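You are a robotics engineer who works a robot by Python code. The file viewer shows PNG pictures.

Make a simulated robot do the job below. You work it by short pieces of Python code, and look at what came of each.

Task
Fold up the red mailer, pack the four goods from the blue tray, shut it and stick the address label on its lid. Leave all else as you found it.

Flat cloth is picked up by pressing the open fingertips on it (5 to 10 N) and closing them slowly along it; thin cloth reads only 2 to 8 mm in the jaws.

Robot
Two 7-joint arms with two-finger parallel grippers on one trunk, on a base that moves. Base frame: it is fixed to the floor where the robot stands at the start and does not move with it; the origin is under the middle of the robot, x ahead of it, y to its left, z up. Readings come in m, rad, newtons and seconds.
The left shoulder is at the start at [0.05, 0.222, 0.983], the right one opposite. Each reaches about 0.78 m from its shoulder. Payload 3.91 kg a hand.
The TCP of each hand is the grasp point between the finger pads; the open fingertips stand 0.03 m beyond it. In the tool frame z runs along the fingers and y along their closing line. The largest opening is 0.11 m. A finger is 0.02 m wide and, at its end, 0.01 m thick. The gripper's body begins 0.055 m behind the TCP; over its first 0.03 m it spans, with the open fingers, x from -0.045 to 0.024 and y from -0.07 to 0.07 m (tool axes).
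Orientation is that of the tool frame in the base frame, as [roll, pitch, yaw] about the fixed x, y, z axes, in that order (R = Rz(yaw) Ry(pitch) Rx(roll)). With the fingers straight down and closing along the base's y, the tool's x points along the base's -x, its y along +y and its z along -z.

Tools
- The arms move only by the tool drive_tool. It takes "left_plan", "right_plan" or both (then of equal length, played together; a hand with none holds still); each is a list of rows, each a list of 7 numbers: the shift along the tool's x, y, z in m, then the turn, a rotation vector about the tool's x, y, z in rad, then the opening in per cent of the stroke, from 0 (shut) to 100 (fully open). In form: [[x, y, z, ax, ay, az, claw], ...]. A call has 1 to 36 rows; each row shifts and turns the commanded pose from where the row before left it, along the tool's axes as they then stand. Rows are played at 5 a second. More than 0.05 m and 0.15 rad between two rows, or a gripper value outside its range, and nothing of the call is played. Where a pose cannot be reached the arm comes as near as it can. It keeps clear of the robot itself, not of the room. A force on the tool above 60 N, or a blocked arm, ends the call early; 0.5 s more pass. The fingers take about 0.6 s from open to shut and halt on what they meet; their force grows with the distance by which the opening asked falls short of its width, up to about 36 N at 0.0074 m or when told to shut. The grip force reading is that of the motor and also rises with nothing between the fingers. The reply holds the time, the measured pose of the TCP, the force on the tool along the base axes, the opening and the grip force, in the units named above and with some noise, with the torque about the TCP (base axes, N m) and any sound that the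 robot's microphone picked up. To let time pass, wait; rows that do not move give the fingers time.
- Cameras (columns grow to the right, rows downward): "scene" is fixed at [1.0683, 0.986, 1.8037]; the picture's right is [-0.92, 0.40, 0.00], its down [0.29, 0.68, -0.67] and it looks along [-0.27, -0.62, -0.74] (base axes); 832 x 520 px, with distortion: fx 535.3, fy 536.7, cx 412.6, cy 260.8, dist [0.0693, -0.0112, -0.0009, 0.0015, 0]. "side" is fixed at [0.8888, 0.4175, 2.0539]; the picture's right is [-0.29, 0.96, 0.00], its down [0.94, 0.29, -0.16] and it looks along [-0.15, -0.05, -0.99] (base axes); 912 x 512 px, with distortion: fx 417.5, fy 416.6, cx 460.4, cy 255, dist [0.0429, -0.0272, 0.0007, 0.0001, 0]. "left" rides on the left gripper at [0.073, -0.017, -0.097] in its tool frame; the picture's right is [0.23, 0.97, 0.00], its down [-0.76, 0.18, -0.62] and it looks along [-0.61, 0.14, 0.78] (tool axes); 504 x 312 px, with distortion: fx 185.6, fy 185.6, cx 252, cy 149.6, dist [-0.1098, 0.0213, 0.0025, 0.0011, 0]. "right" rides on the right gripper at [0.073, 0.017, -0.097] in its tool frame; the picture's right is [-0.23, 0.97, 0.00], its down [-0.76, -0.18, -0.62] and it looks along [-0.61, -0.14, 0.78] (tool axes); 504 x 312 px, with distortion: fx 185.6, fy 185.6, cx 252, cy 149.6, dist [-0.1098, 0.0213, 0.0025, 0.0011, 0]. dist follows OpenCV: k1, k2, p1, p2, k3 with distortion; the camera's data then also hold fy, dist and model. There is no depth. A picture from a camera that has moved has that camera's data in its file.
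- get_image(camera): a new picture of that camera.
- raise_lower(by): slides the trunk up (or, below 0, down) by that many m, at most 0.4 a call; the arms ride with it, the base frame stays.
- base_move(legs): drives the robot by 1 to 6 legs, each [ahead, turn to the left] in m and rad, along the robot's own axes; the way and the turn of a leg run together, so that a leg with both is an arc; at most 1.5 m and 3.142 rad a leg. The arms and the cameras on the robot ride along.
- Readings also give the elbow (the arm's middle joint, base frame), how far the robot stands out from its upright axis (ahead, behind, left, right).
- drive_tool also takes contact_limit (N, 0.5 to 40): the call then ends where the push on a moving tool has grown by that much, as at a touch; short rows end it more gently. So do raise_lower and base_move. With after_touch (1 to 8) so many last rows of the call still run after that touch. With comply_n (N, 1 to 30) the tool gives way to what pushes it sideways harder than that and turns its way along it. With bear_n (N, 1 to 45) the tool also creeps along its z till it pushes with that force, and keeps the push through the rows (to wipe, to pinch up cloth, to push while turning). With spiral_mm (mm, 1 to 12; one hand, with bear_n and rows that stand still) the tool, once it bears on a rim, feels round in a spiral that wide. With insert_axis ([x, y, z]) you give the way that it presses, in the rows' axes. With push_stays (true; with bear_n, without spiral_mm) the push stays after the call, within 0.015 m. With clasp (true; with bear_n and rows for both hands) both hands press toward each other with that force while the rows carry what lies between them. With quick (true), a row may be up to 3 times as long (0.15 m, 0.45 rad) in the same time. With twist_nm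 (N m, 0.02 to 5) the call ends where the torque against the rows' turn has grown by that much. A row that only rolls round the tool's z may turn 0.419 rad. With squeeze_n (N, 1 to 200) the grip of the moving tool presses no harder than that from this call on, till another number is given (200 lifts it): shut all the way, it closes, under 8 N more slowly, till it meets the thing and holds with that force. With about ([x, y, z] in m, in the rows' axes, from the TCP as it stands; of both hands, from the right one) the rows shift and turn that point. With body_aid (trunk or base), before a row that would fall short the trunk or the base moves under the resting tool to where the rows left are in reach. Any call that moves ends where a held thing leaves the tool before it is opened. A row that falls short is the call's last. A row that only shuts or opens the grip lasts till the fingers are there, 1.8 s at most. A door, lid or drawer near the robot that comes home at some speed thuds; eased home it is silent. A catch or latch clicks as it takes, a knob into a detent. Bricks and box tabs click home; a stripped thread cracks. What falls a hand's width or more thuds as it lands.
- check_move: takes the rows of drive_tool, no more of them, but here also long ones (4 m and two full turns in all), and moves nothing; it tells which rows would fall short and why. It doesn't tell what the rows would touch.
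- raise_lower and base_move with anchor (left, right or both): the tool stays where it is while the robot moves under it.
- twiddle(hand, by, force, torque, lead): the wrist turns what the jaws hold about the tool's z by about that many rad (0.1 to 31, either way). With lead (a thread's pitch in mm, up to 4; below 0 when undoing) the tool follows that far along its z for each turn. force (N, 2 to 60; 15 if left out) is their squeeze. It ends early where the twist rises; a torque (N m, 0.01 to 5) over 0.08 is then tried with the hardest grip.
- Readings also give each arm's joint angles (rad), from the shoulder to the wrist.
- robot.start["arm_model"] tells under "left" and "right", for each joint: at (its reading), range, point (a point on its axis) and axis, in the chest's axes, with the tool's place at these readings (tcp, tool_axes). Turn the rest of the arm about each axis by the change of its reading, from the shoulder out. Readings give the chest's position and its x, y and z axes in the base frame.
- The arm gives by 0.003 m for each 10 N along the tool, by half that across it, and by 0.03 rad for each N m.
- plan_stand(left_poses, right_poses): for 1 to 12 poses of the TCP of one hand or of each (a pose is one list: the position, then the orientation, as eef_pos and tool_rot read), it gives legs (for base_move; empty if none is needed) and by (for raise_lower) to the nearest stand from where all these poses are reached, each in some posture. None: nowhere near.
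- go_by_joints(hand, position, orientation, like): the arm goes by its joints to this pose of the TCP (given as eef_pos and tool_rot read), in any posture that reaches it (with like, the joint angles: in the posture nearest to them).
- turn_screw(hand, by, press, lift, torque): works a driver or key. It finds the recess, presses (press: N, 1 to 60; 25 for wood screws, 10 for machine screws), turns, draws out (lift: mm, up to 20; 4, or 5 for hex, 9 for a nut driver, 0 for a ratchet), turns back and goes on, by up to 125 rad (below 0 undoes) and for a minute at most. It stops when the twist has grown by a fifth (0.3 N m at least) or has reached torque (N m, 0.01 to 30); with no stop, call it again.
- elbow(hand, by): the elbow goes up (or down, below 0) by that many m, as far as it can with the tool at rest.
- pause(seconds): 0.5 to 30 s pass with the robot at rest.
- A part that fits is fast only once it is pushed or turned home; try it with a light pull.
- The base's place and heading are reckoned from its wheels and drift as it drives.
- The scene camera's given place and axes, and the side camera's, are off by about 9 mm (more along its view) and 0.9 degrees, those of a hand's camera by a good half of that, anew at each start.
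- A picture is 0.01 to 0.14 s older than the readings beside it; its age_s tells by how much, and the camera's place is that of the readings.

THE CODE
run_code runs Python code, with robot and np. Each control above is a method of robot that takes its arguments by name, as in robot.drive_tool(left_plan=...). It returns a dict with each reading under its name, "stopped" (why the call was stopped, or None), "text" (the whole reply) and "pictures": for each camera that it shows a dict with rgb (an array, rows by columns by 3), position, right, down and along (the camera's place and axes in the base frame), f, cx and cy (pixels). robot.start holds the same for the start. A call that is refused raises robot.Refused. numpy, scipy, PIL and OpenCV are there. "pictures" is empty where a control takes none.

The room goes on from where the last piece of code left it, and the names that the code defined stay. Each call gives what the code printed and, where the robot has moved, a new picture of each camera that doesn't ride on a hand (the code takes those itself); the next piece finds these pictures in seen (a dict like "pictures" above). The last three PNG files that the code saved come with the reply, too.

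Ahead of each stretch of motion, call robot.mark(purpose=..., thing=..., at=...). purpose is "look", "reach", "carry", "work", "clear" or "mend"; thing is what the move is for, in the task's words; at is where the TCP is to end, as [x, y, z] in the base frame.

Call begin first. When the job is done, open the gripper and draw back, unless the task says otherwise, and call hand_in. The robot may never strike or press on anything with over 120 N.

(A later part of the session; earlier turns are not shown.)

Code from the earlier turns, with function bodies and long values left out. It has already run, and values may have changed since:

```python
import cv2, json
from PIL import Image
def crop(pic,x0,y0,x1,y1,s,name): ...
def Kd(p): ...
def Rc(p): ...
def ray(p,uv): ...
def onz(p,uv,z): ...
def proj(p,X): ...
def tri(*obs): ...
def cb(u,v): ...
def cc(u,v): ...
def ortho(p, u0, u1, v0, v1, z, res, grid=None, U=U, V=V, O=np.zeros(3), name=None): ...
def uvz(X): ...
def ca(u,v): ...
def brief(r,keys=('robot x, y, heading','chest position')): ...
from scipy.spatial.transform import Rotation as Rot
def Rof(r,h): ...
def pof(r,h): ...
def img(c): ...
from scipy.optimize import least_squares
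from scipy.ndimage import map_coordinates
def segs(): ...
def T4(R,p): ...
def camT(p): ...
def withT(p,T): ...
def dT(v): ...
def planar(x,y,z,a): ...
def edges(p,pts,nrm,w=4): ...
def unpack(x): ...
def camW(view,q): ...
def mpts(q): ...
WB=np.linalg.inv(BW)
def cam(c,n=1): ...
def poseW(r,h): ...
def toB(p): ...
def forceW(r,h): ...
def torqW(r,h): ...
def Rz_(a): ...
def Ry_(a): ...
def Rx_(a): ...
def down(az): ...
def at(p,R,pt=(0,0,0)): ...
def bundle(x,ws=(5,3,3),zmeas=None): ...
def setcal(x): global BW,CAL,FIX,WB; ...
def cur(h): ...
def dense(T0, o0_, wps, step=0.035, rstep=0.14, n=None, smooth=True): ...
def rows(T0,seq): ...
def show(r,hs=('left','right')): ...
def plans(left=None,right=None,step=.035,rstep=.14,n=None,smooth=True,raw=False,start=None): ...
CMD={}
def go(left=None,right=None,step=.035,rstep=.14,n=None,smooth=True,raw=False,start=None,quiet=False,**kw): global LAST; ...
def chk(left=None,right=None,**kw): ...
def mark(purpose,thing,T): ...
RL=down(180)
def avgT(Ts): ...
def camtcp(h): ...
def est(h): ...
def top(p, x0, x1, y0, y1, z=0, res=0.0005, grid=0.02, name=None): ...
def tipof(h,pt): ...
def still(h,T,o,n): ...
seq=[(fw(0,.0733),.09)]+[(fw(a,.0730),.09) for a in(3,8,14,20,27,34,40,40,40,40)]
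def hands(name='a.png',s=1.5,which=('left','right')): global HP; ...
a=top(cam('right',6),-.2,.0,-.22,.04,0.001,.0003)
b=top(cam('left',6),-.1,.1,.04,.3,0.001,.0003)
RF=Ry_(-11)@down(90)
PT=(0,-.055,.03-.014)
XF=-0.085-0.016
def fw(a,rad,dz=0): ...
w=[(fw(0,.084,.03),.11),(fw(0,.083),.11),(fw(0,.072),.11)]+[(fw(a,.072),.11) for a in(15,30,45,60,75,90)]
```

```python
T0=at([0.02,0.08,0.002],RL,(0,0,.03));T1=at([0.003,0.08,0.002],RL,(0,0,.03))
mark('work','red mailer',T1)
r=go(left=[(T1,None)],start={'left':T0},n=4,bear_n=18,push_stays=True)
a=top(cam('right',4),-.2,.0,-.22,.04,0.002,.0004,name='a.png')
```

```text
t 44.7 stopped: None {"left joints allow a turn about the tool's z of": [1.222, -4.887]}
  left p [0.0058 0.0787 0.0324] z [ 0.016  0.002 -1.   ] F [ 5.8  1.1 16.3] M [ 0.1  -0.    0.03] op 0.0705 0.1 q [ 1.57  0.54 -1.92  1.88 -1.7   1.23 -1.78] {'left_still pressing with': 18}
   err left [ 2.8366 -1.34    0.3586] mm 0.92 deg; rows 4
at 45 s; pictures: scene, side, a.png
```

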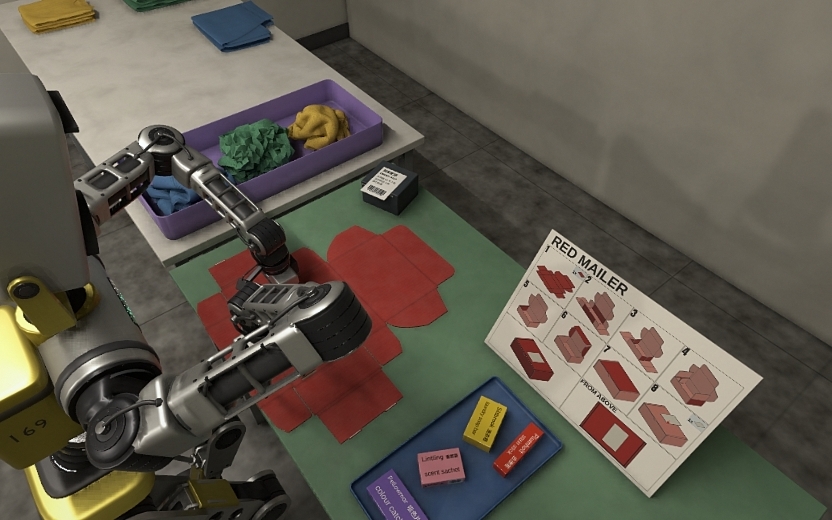

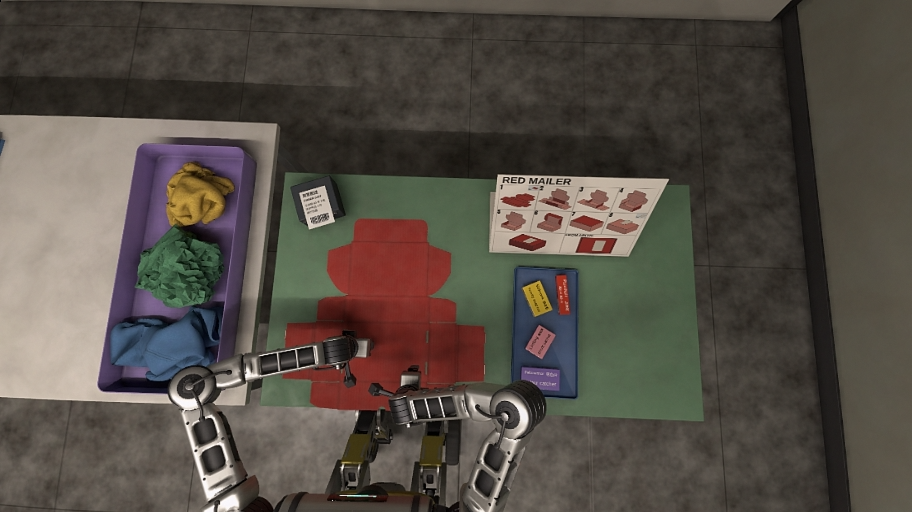

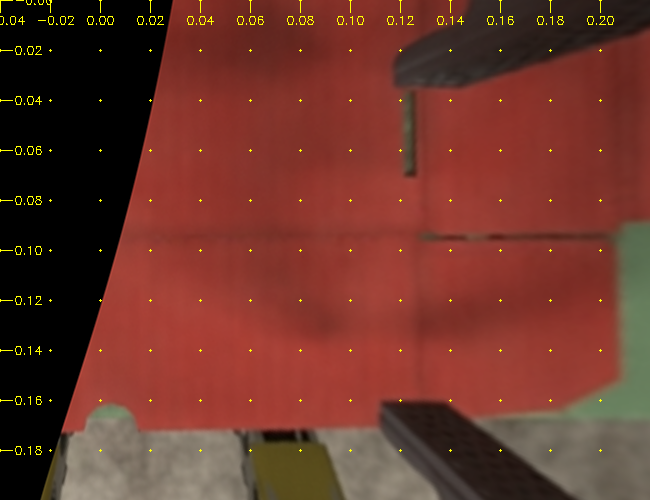

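```python
T2=at([-0.005,0.08,0.002],RL,(0,0,.03))
mark('work','red mailer',T2)
r=go(left=[(T2,None)],start={'left':T1},n=2,bear_n=18,push_stays=True)
a=top(cam('right',4),-.2,.0,-.22,.04,0.002,.0004,name='a.png')
```

```text
t 45.4 stopped: None {"left joints allow a turn about the tool's z of": [1.222, -4.887]}
  left p [0.0004 0.0787 0.0324] z [ 0.016  0.002 -1.   ] F [ 6.9  0.3 18.1] M [ 0.11 -0.06  0.02] op 0.0705 0.1 q [ 1.57  0.55 -1.93  1.91 -1.71  1.23 -1.75] {'left_still pressing with': 18}
   err left [ 5.3659 -1.304   0.3586] mm 0.93 deg; rows 2
at 45 s; pictures: scene, side, a.png
```

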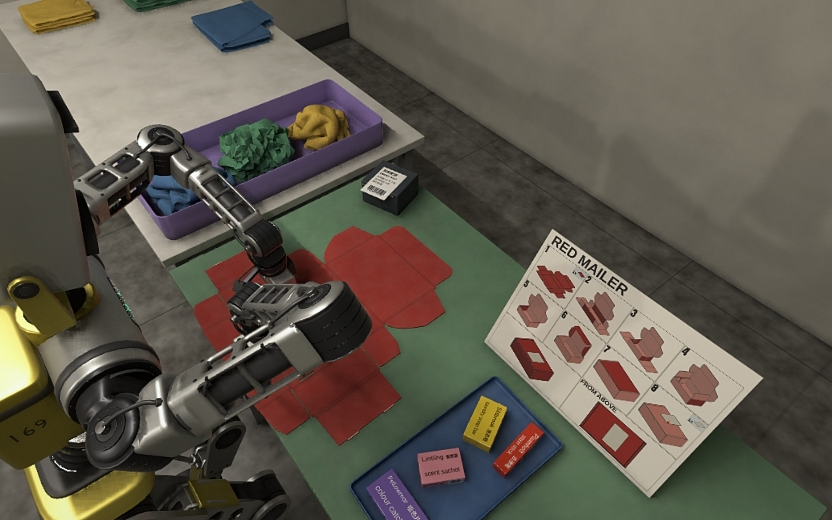

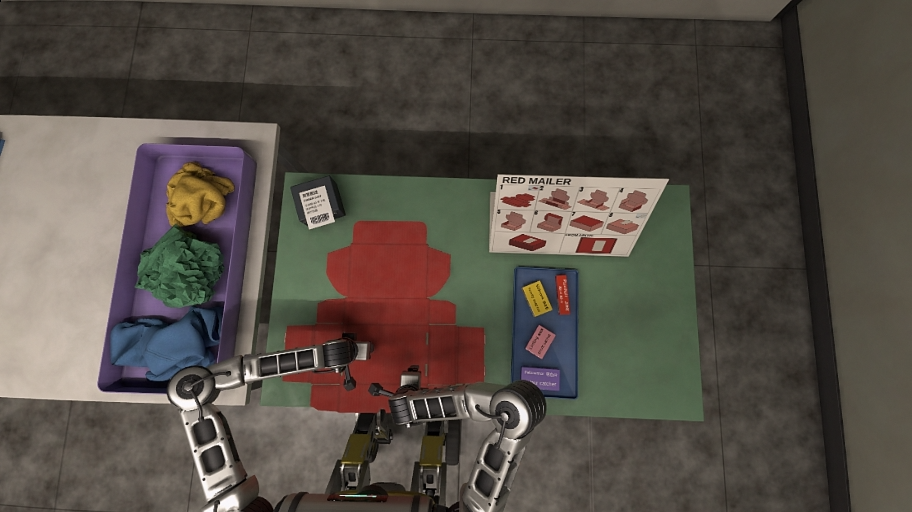

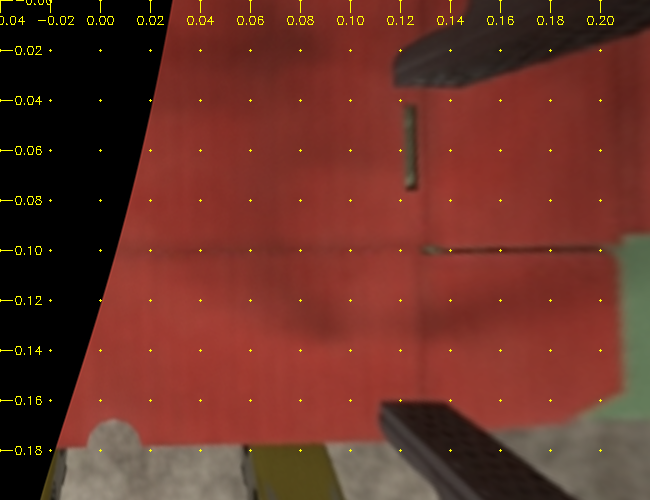

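```python
XF=-0.0995
mark('mend','red mailer front wall',fw(0,.0725))
r=go(right=[(fw(0,.084,.03),.11),(fw(0,.083),.11)],start={'right':est('right')},step=.02)
mark('work','red mailer front wall',fw(120,.06))
seq=[(fw(0,.078),.11),(fw(0,.0728),.11)]+[(fw(a,.0725),.11) for a in(4,10,16,22,29,35,35,35,35,35)]
r=go(right=seq,raw=True,start={'right':CMD['right']})
hands(which=('right',),s=2)
```

```text
t 46.6 stopped: None {"right joints allow a turn about the tool's z of": [2.967, -4.189]}
  right p [-0.1323 -0.095   0.0265] z [ 0.189  0.001 -0.982] F [-0.5  0.6 -0.2] M [-0.02 -0.02 -0.01] op 0.1098 0.0 q [ 1.87  0.18 -2.33  2.4  -2.09  1.01  0.76] 
   err right [-0.773   0.0038 -0.7419] mm 0.26 deg; rows 4
t 49.0 stopped: None {"right joints allow a turn about the tool's z of": [2.618, -3.84]}
  right p [-0.1104 -0.0965  0.067 ] z [ 0.181 -0.005 -0.984] F [-7.1 -3.8 -0.2] M [-0.12  0.1   0.23] op 0.1098 0.3 q [ 2.01  0.24 -2.28  2.38 -1.88  0.95  0.57] {'right_mean force': [5.69, 5.63, -0.54]}
   err right [-2.4395 -1.5317 -1.8262] mm 0.77 deg; rows 12
at 49 s; pictures: scene, side, a.png
```

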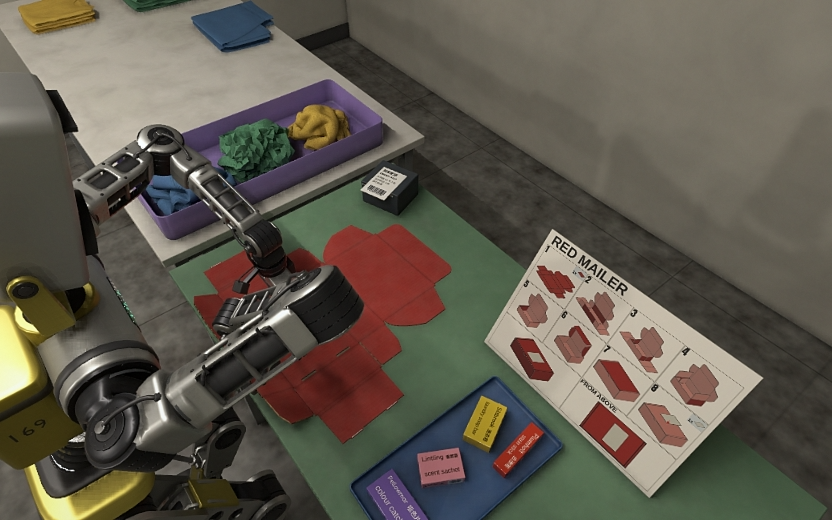

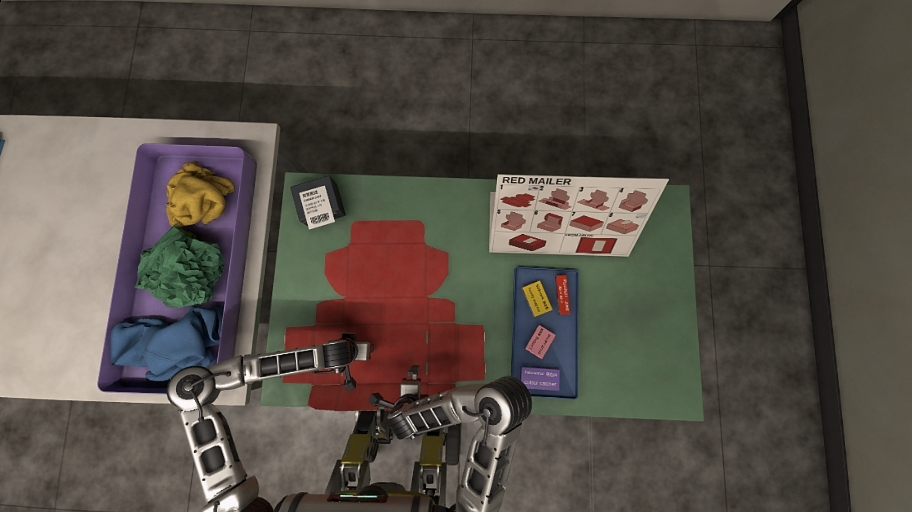

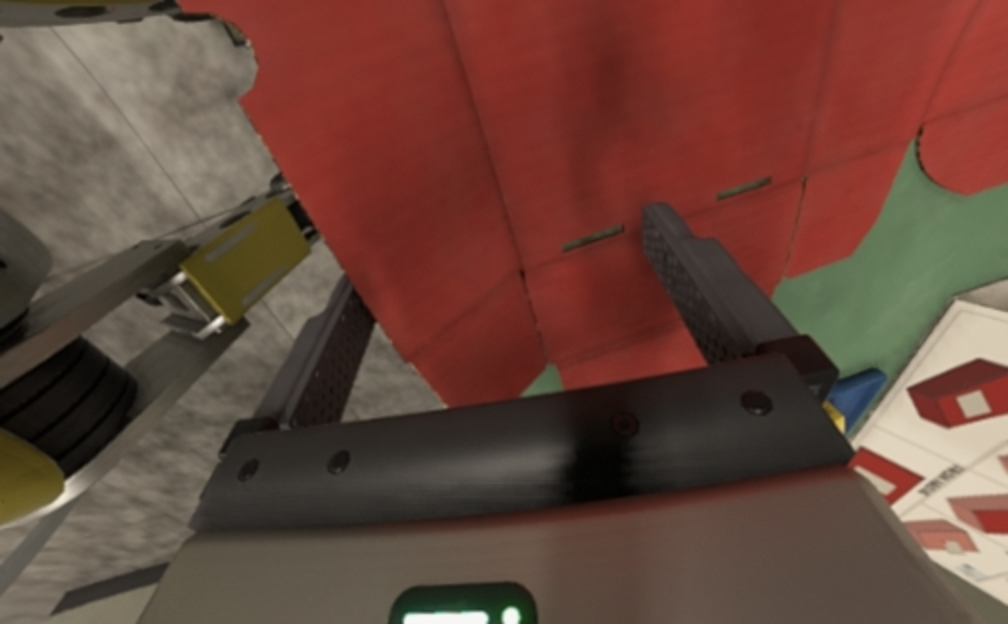

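```python
A_,B_,H_=.0845,.127,.077
def hinge(p,axis,a):
    R=Rot.from_rotvec(np.array(axis,float)*np.radians(a)).as_matrix();p=np.array([p[0],p[1],0.]);return T4(R,p-R@p)
def model(s):
    g=lambda k:s.get(k,0.)
    B=T4(Rz_(g('yaw'))@Ry_(g('pitch'))@Rx_(g('roll')),[g('x'),g('y'),.0015+g('z')]);M={}
    M['base']=(B,[(-A_,-B_),(A_,-B_),(A_,B_),(-A_,B_)])
    F=B@hinge((-A_,0),(0,1,0),g('front'));K=B@hinge((A_,0),(0,-1,0),g('back'))
    M['front']=(F,[(-A_,-.125),(-.1615,-.125),(-.1615,-.0105),(-.1525,-.005),(-.1525,.005),(-.1615,.0105),(-.1615,.125),(-A_,.125)])
    M['back']=(K,[(A_,-.125),(.1615,-.125),(.1615,.125),(A_,.125)])
    Ld=K@hinge((.1615,0),(0,-1,0),g('lid'));M['lid']=(Ld,[(.1615,-.117),(.325,-.117),(.325,.117),(.1615,.117)])
    M['tuck']=(Ld@hinge((.325,0),(0,-1,0),g('tuck')),[(.325,-.1115),(.382,-.1115),(.393,-.107),(.3975,-.097),(.3975,.097),(.393,.107),(.382,.1115),(.325,.1115)])
    for n,sy in(('L',1),('R',-1)):
        m=lambda P:[(a,sy*b) for a,b in P]
        M['earF'+n]=(F@hinge((0,sy*.125),(sy,0,0),g('earF'+n)),m([(-.0875,.125),(-.0875,.201),(-.090,.2048),(-.143,.2048),(-.155,.182),(-.160,.125)]))
        M['earB'+n]=(K@hinge((0,sy*.125),(sy,0,0),g('earB'+n)),m([(.0875,.125),(.0875,.201),(.090,.2048),(.143,.2048),(.155,.182),(.160,.125)]))
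        M['wing'+n]=(Ld@hinge((0,sy*.117),(sy,0,0),g('wing'+n)),m([(.165,.117),(.169,.132),(.18,.148),(.205,.169),(.233,.1855),(.296,.1855),(.319,.117)]))
        O=B@hinge((0,sy*B_),(sy,0,0),g('out'+n));M['out'+n]=(O,m([(-A_,B_),(-A_,.207),(A_,.207),(A_,B_)]))
        S=O@hinge((0,sy*.207),(sy,0,0),g('in'+n)/2);M['strip'+n]=(S,m([(-.081,.207),(-.081,.2135),(.081,.2135),(.081,.207)]))
        M['in'+n]=(S@hinge((0,sy*.2135),(sy,0,0),g('in'+n)/2),m([(-.081,.2135),(-.078,.289),(-.058,.289),(-.056,.2925),(-.032,.2925),(-.03,.289),(.03,.289),(.032,.2925),(.056,.2925),(.058,.289),(.078,.289),(.081,.2135)]))
        for k,sx in(('a',1),('b',-1)): M['slot'+n+k]=(B,m([(sx*.028,.1195),(sx*.062,.1195),(sx*.062,.1238),(sx*.028,.1238)]))
    return M
def mp(s,k,xy): return (model(s)[k][0]@np.array([xy[0],xy[1],0,1.]))[:3]
def overlay(p,s,box=None,sc=3,gamma=1.,col=(255,255,0),only=None):
    H,W=p['rgb'].shape[:2];x0,y0,x1,y1=box or(0,0,W,H)
    im=cv2.resize(p['rgb'][y0:y1,x0:x1],None,fx=sc,fy=sc,interpolation=cv2.INTER_CUBIC)
    if gamma!=1: im=(255*(im/255.)**gamma).astype('u1')
    if s is None: return im
    for k,(T,P_) in model(s).items():
        if only and not k.startswith(only): continue
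        P_=np.array(P_+P_[:1]);Q=np.vstack([np.linspace(a,b,max(2,int(np.linalg.norm(b-a)/.005))) for a,b in zip(P_,P_[1:])])
        X=np.c_[Q,np.zeros(len(Q))]@T[:3,:3].T+T[:3,3];Y=(X-p['position'])@Rc(p);ok=(Y[:,2]>.01)&(np.hypot(Y[:,0],Y[:,1])<2.4*Y[:,2])
        if ok.any():
            for a in (proj(p,X[ok])-[x0,y0]+.5)*sc-.5: cv2.circle(im,(int(round(a[0])),int(round(a[1]))),1,col,-1) if sc>=2.5 else cv2.line(im,(int(round(a[0])),int(round(a[1]))),(int(round(a[0]))+1,int(round(a[1]))),col,1)
    return im
def save(name,*ims):
    h=max(i.shape[0] for i in ims);Image.fromarray(np.hstack([np.pad(i,((0,h-i.shape[0]),(0,0),(0,0))) for i in ims])).save(name)
def vsave(name,*ims):
    w=max(i.shape[1] for i in ims);Image.fromarray(np.vstack([np.pad(i,((0,0),(0,w-i.shape[1]),(0,0))) for i in ims])).save(name)
ST=dict(x=-.014,y=-.001,yaw=2.,front=35)
def look(s,boxes=dict(side=(270,200,500,430),scene=(180,200,480,460)),sc=3):
    global PS
    PS={c:cam(c,3) for c in('side','scene','left','right')}
    save('a.png',overlay(PS['side'],s,boxes['side'],sc),overlay(PS['scene'],s,boxes['scene'],sc))
    vsave('b.png',overlay(PS['left'],s,None,2),overlay(PS['right'],s,None,2))
look(ST)
```

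```text
at 49 s; pictures: a.png, b.png
```

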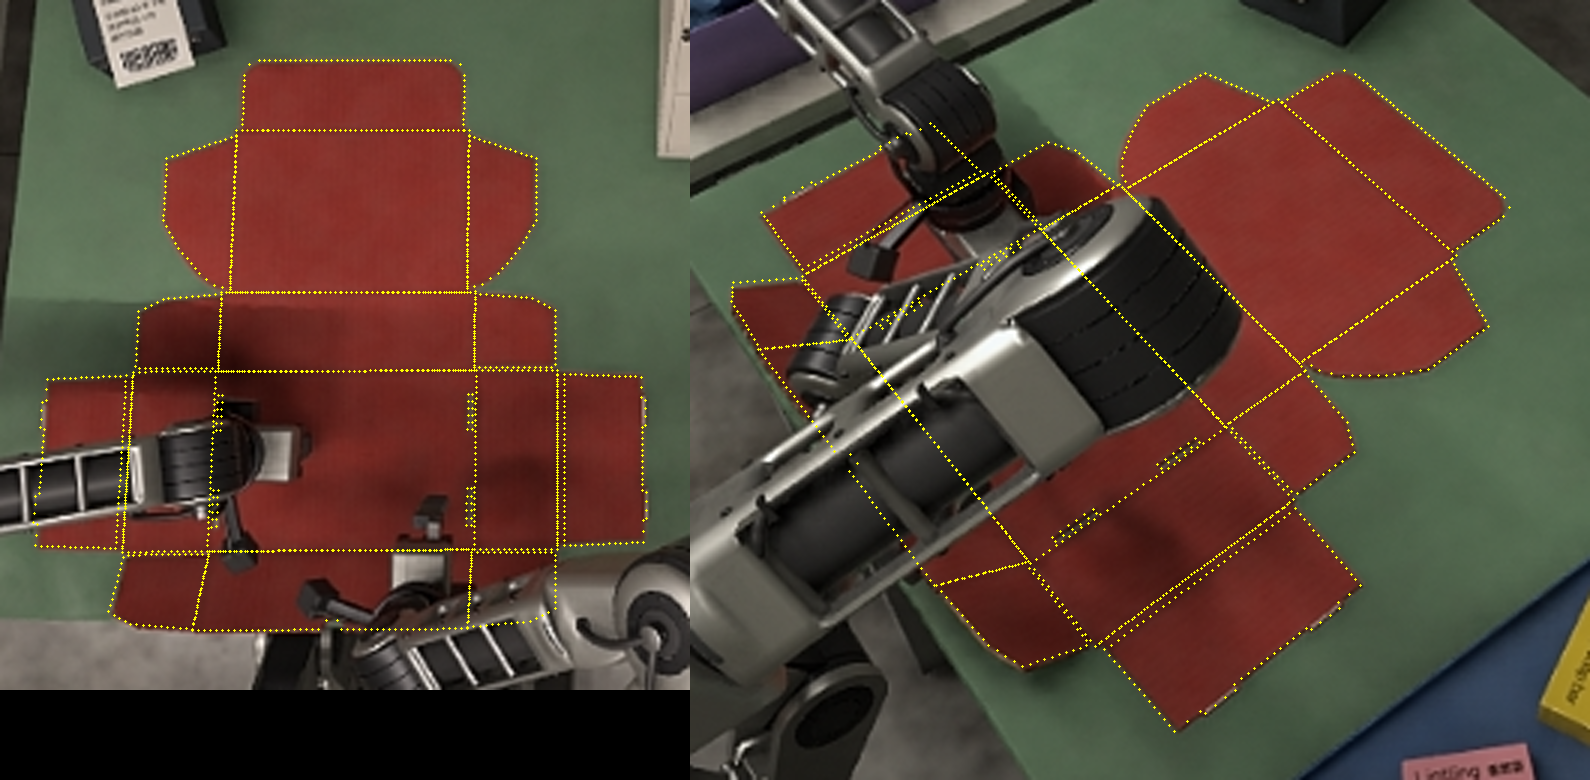

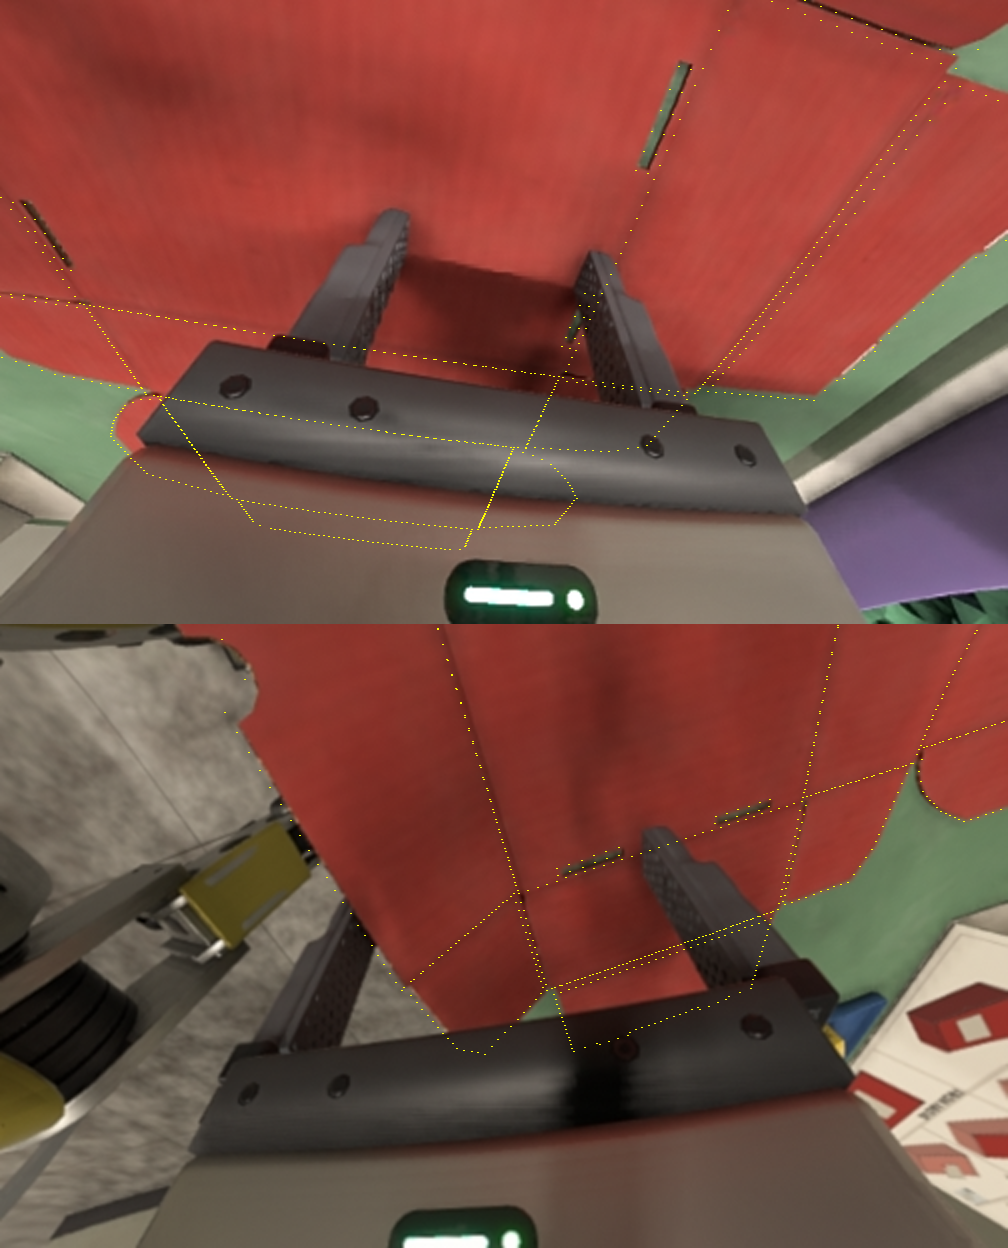

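```python
XF=-0.096
TP=(0,-.055,.03)
def fwt(a,rad=.063): a=np.radians(a);return at([XF-rad*np.cos(a)-.001*np.sin(a),-0.095,0.0015+rad*np.sin(a)],RF,TP)
seq=[(fw(43,.0755),.11),(fw(52,.076),.11),(fw(61,.076),.11),(fw(70,.076),.11),(fwt(80),.11)]+[(fwt(90),.11)]*5
r=go(right=seq,raw=True,start={'right':CMD['right']})
def mF(r,h): return WB[:3,:3]@np.array(r[h+'_mean force'])
print(mF(r,'right'),tipof('right',TP))
ST.update(front=86,yaw=1.5);look(ST)
```

```text
t 51.1 stopped: None {"right joints allow a turn about the tool's z of": [2.793, -3.142]}
  right p [-0.0476 -0.0944  0.1035] z [ 0.182 -0.    -0.983] F [-4.7  0.1 -0.3] M [0.   0.16 0.  ] op 0.1098 0.2 q [ 2.1   0.34 -2.23  2.22 -1.63  0.95  0.22] {'right_mean force': [3.9, 0.73, -0.37]}
   err right [ 1.1478  0.5681 -0.9847] mm 0.55 deg; rows 10
[-3.9303  0.5439 -0.37  ] [-0.0967 -0.0947  0.064 ]
at 51 s; pictures: scene, side, a.png, b.png
```

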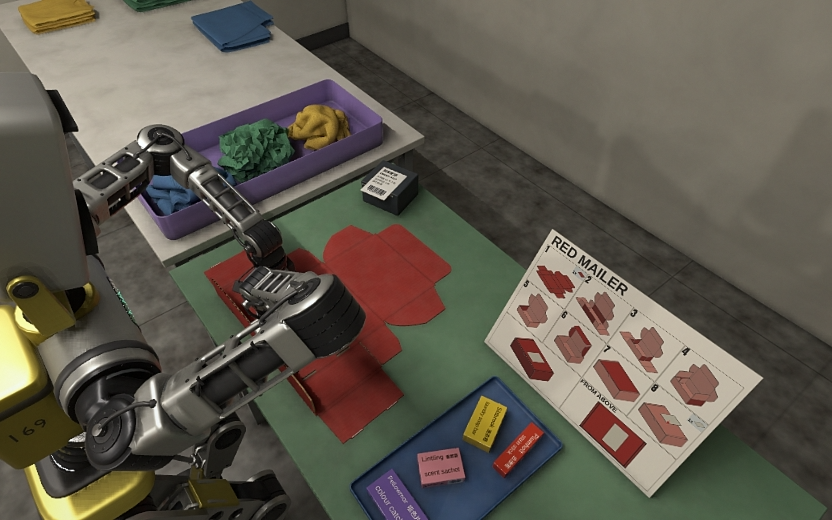

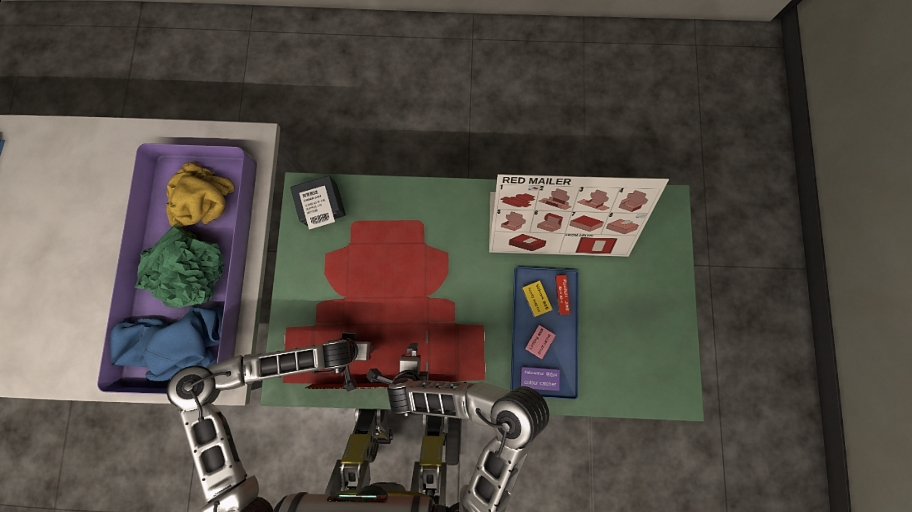

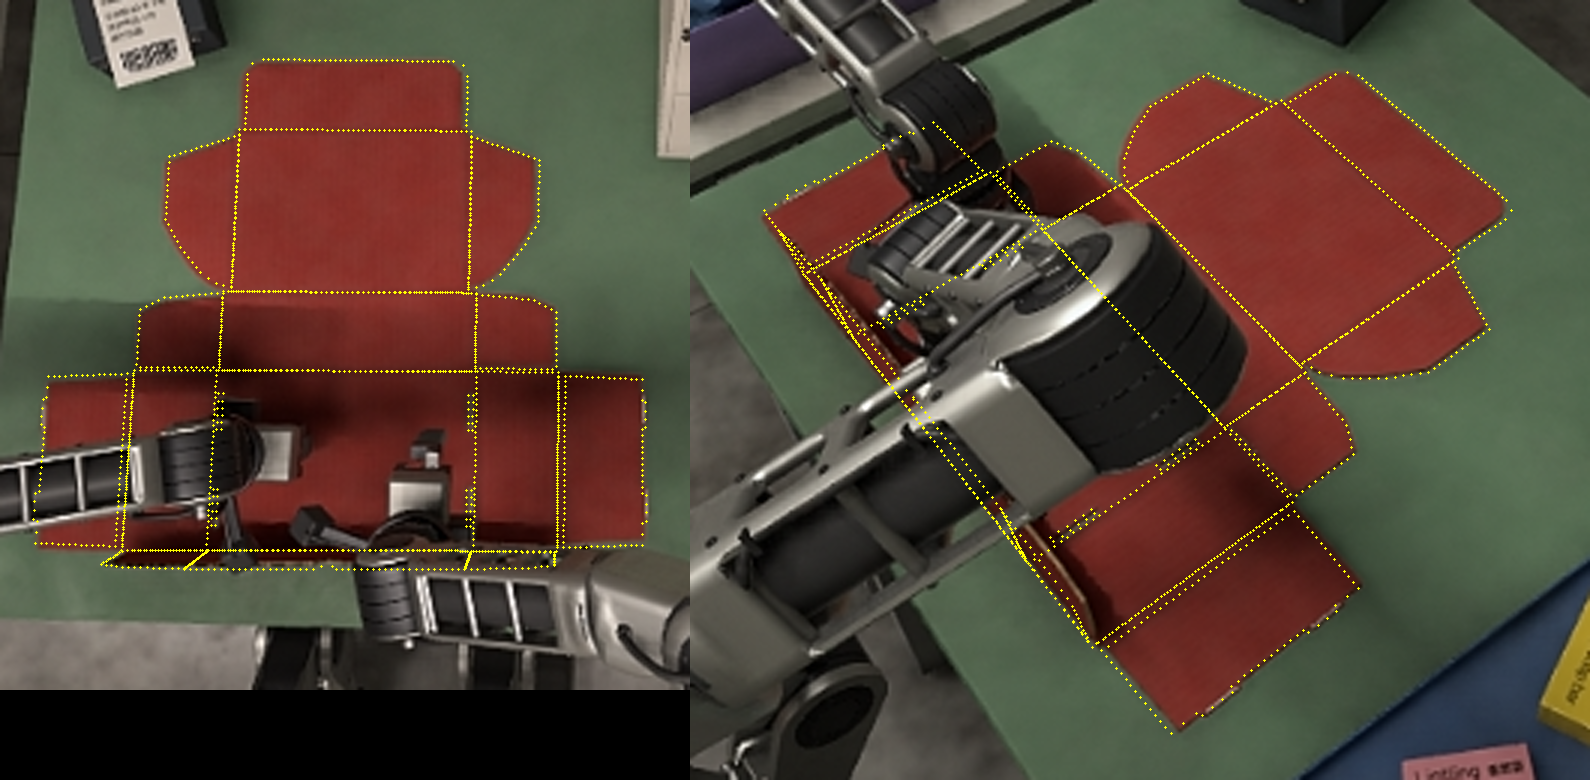

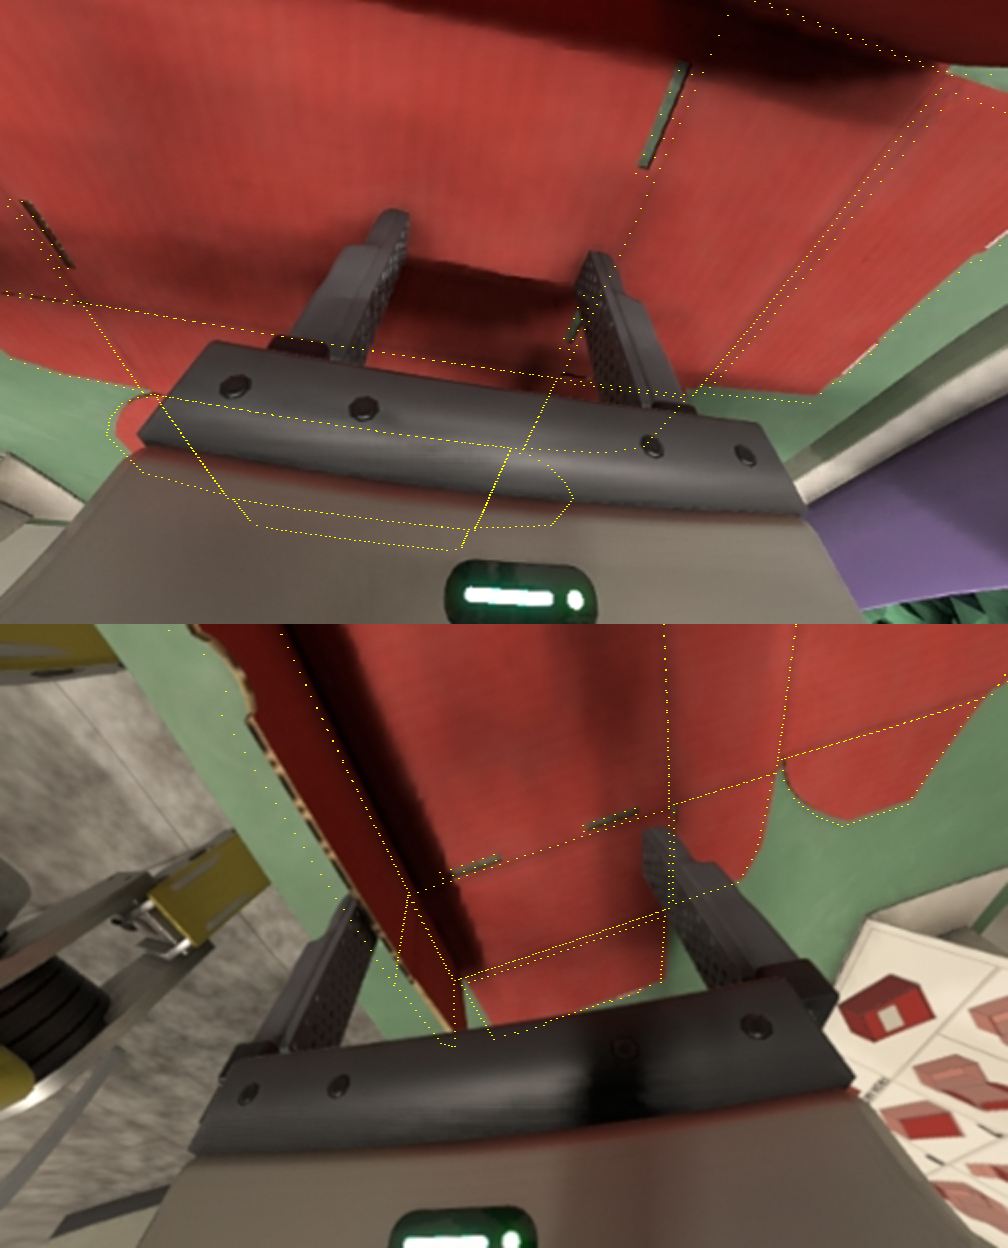

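```python
seq=[(fwt(a),.11) for a in(100,110,119,119,119)]
r=go(right=seq,raw=True,start={'right':CMD['right']});print(mF(r,'right'))
p1=cam('right',2)
seq=[(fwt(a),.11) for a in(105,90,78)]+[(fw(66,.080),.11)]
r=go(right=seq,raw=True,start={'right':CMD['right']})
p2=cam('right',2);ST.update(yaw=2,front=90)
vsave('a.png',overlay(p1,dict(ST,front=120),None,2,only=('front','earF','base')),overlay(p2,ST,None,2,only=('front','earF','base')))
```

```text
t 52.2 stopped: None {"right joints allow a turn about the tool's z of": [2.793, -2.967]}
  right p [-0.0187 -0.093   0.0974] z [ 0.18   0.002 -0.984] F [-2.8  1.9  1.9] M [ 0.05  0.22 -0.04] op 0.1098 0.0 q [ 2.07  0.34 -2.25  2.11 -1.59  0.93  0.11] {'right_mean force': [3.45, 0.06, 2.01]}
   err right [-0.5846  1.9679  0.8143] mm 0.67 deg; rows 5
[-3.2911  1.0367  2.01  ]
t 53.4 stopped: None {"right joints allow a turn about the tool's z of": [2.618, -3.316]}
  right p [-0.0783 -0.095   0.0985] z [ 0.191  0.    -0.982] F [ 0.5 -0.5  0.6] M [-0.02  0.01 -0.01] op 0.1098 0.0 q [ 2.11  0.31 -2.24  2.33 -1.7   0.94  0.38] 
   err right [-0.6592 -0.0396 -1.8255] mm 0.23 deg; rows 4
at 53 s; pictures: scene, side, a.png
```

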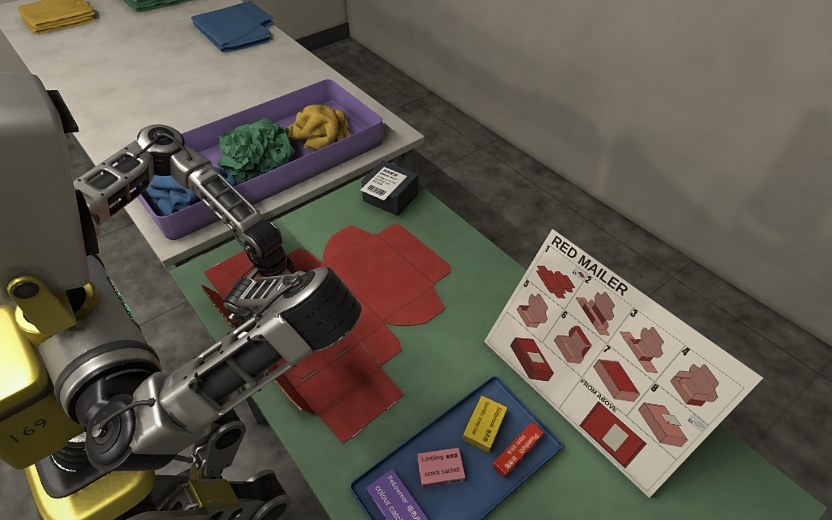

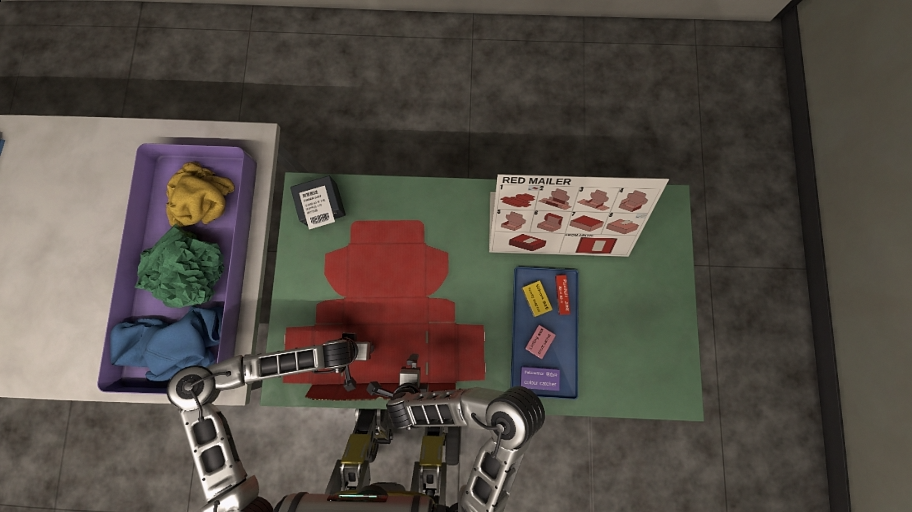

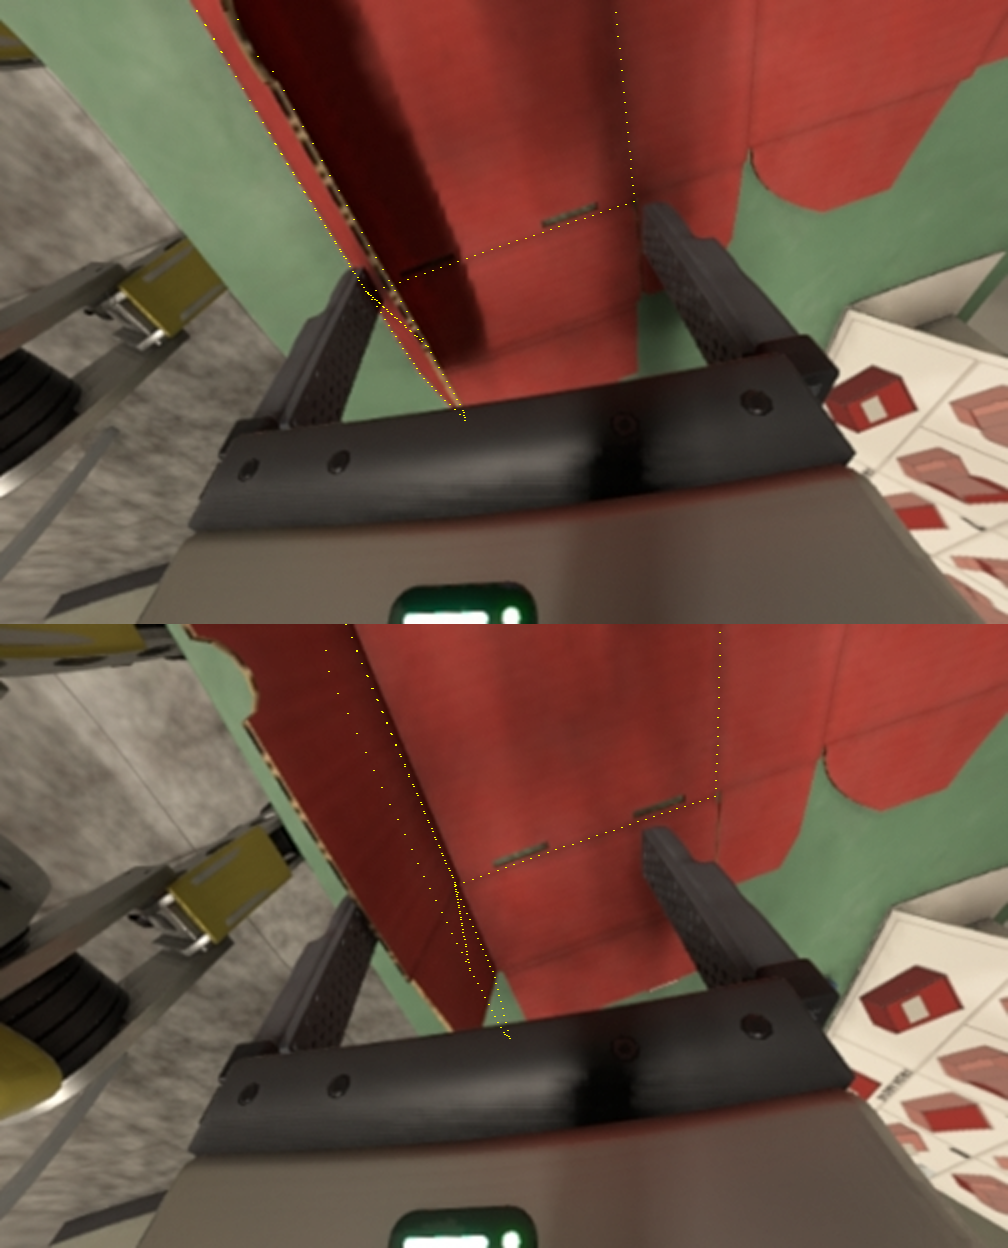

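```python
r=robot.pause(seconds=1.0);LAST=r;print(mF(r,'right'),mF(r,'left'))
def fit(s,keys,cams,w=(5,3,2.5),prior=None,only=None,verbose=True):
    # fit model parameters to red / not-red outline edges
    s=dict(s)
    def samples(s):
        out=[]
        for k,(T,P_) in model(s).items():
            if k.startswith('slot') or (only and not k.startswith(only)): continue
            P_=np.array(P_+P_[:1])
            for a,b in zip(P_,P_[1:]):
                L=np.linalg.norm(b-a)
                if L<.012: continue
                for t in np.linspace(.004/L,1-.004/L,max(2,int(L/.006))): out.append((k,a+t*(b-a),(b-a)/L))
        return out
    SM=samples(s);names=[m[0] for m in SM];Q=np.array([[*m[1],0,1] for m in SM]);D=np.array([[*m[2],0,0] for m in SM])
    def pts(s):
        M=model(s);Ts=np.array([M[k][0] for k in names]);return np.einsum('nij,nj->ni',Ts,Q)[:,:3],np.einsum('nij,nj->ni',Ts,D)[:,:3]
    for ww in w:
        X,Dd=pts(s);E=[]
        for p in cams:
            f=p['rgb'].astype(float);g=(f[...,0]-f[...,1])/(f.sum(2)+15);d=f[...,0]-f[...,1];H,W=g.shape
            Y=(X-p['position'])@Rc(p);ok=(Y[:,2]>.01)&(np.hypot(Y[:,0],Y[:,1])<2.2*Y[:,2])
            a=proj(p,X);t=proj(p,X+.002*Dd)-a;t/=np.linalg.norm(t,axis=1)[:,None]+1e-9;n=np.c_[-t[:,1],t[:,0]]
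            w_=ww*(1 if p['f']>300 else 1.8);ss=np.linspace(-w_,w_,25);e=[]
            for i in np.where(ok)[0]:
                q=a[i]+ss[:,None]*n[i]
                if q.min()<1 or q[:,0].max()>W-2 or q[:,1].max()>H-2: continue
                gg=map_coordinates(g,[q[:,1],q[:,0]],order=1);sgn=1
                if gg[0]<gg[-1]: gg=gg[::-1];q=q[::-1]
                if gg[0]<.2 or gg[-1]>-.04: continue
                v=map_coordinates(d,[q[:,1],q[:,0]],order=1);m=(v[:2].mean()+v[-2:].mean())/2;k=np.argmax(v<m)
                if k: e.append((i,*(q[k-1]+(q[k]-q[k-1])*(v[k-1]-m)/(v[k-1]-v[k])),*n[i]))
            E.append(np.array(e).reshape(-1,5))
        sc_=np.array([.01 if k in('x','y','z') else 3 if k in('yaw','pitch','roll') else 15 for k in keys]);x0=np.array([s.get(k,0.) for k in keys],float)
        def res(x):
            X,_=pts(dict(s,**dict(zip(keys,x))))
            return np.concatenate([((proj(p,X[e[:,0].astype(int)])-e[:,1:3])*e[:,3:5]).sum(1)/(.5 if p['f']>300 else 1.5) for p,e in zip(cams,E) if len(e)]+[(x-x0)/sc_])
        o=least_squares(res,x0,loss='cauchy',x_scale=sc_);s.update(zip(keys,map(float,o.x)))
    sd=np.sqrt(np.diag(np.linalg.inv(o.jac.T@o.jac+np.diag(1e-3/sc_**2))))
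    if verbose: print([len(e) for e in E],{k:(round(s[k],4),round(float(v),4)) for k,v in zip(keys,sd)})
    return s
PS={c:cam(c,3) for c in('side','scene','left','right')}
ST=fit(dict(ST,front=66),['x','y','yaw','front'],[PS['side'],PS['scene'],PS['right']])
save('a.png',overlay(PS['right'],ST,(60,0,300,230),4,only=('front','earF','base')))
```

```text
[-0.3259 -0.1863 -0.09  ] [ 5.4332  0.4826 18.28  ]
[272, 268, 79] {'x': (-0.0147, 0.0001), 'y': (-0.0021, 0.0001), 'yaw': (2.499, 0.0241), 'front': (66.2471, 0.1704)}
at 54 s; pictures: scene, side, a.png
```

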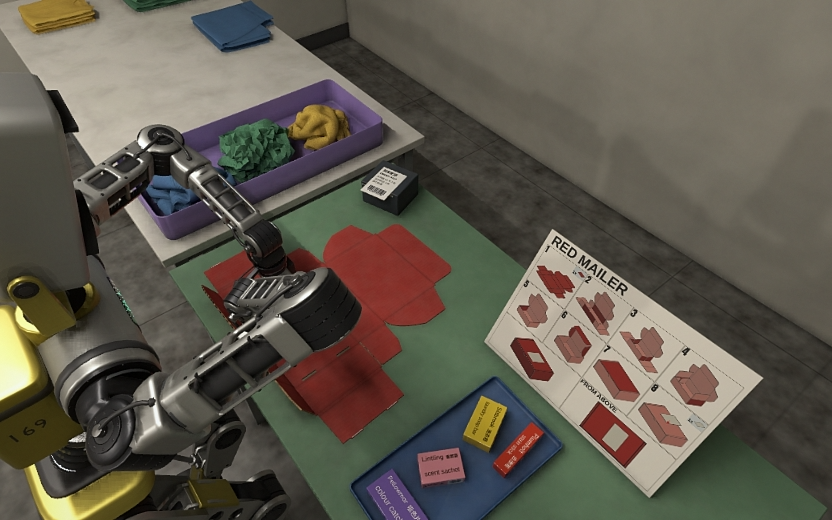

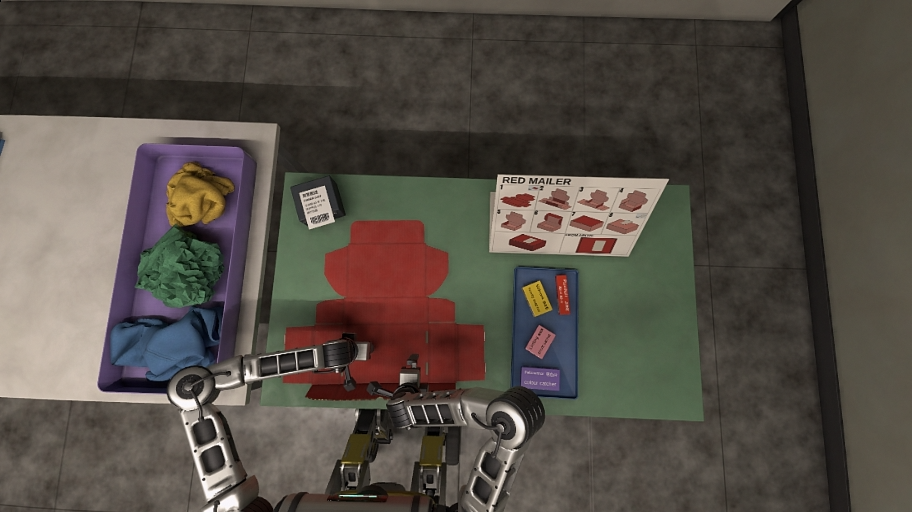

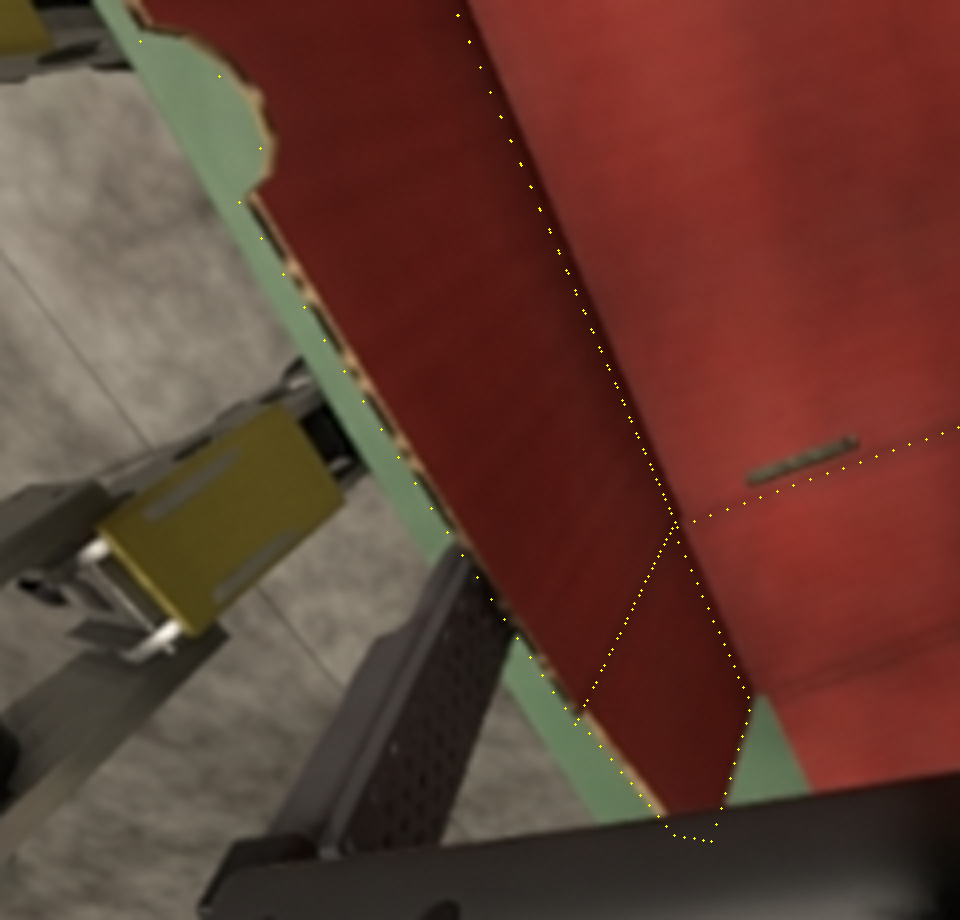

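```python
XF=-0.0955
def fwt(a,rad=.063): a=np.radians(a);return at([XF-rad*np.cos(a)-.001*np.sin(a),-0.095,0.0015+rad*np.sin(a)-.001*np.cos(a)],RF,TP)
mark('work','red mailer front wall',fwt(148))
seq=[(fwt(a),.11) for a in(84,100,114,127,138,148,148,148)]
r=go(right=seq,raw=True,start={'right':CMD['right']});print(mF(r,'right'))
p1=cam('right',2)
seq=[(fwt(a),.11) for a in(132,114,97,80)]
r=go(right=seq,raw=True,start={'right':CMD['right']})
p2=cam('right',2);ST.update(front=90)
save('a.png',overlay(p1,dict(ST,front=148),(60,0,330,230),3,only=('front','earF','base')),overlay(p2,ST,(60,0,330,230),3,only=('front','earF','base')))
```

```text
t 56.2 stopped: None {"right joints allow a turn about the tool's z of": [2.967, -2.967]}
  right p [ 0.0047 -0.0931  0.0792] z [ 0.168  0.005 -0.986] F [-4.2  2.8 10.2] M [ 0.16  0.66 -0.09] op 0.1098 0.1 q [ 1.97  0.35 -2.23  2.01 -1.61  0.95  0.03] {'right_mean force': [6.33, 0.64, 12.27]}
   err right [-0.9125  1.9491  3.4823] mm 1.37 deg; rows 8
[-6.2064  1.3996 12.27  ]
t 57.8 stopped: None {"right joints allow a turn about the tool's z of": [2.793, -3.142]}
  right p [-0.0586 -0.0964  0.1026] z [ 0.191 -0.003 -0.982] F [-1.  -0.3  0.1] M [-0.    0.02 -0.01] op 0.1098 0.1 q [ 2.06  0.37 -2.19  2.26 -1.68  1.01  0.26] 
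   err right [ 0.5661 -1.4469 -0.7539] mm 0.18 deg; rows 4
at 58 s; pictures: scene, side, a.png
```

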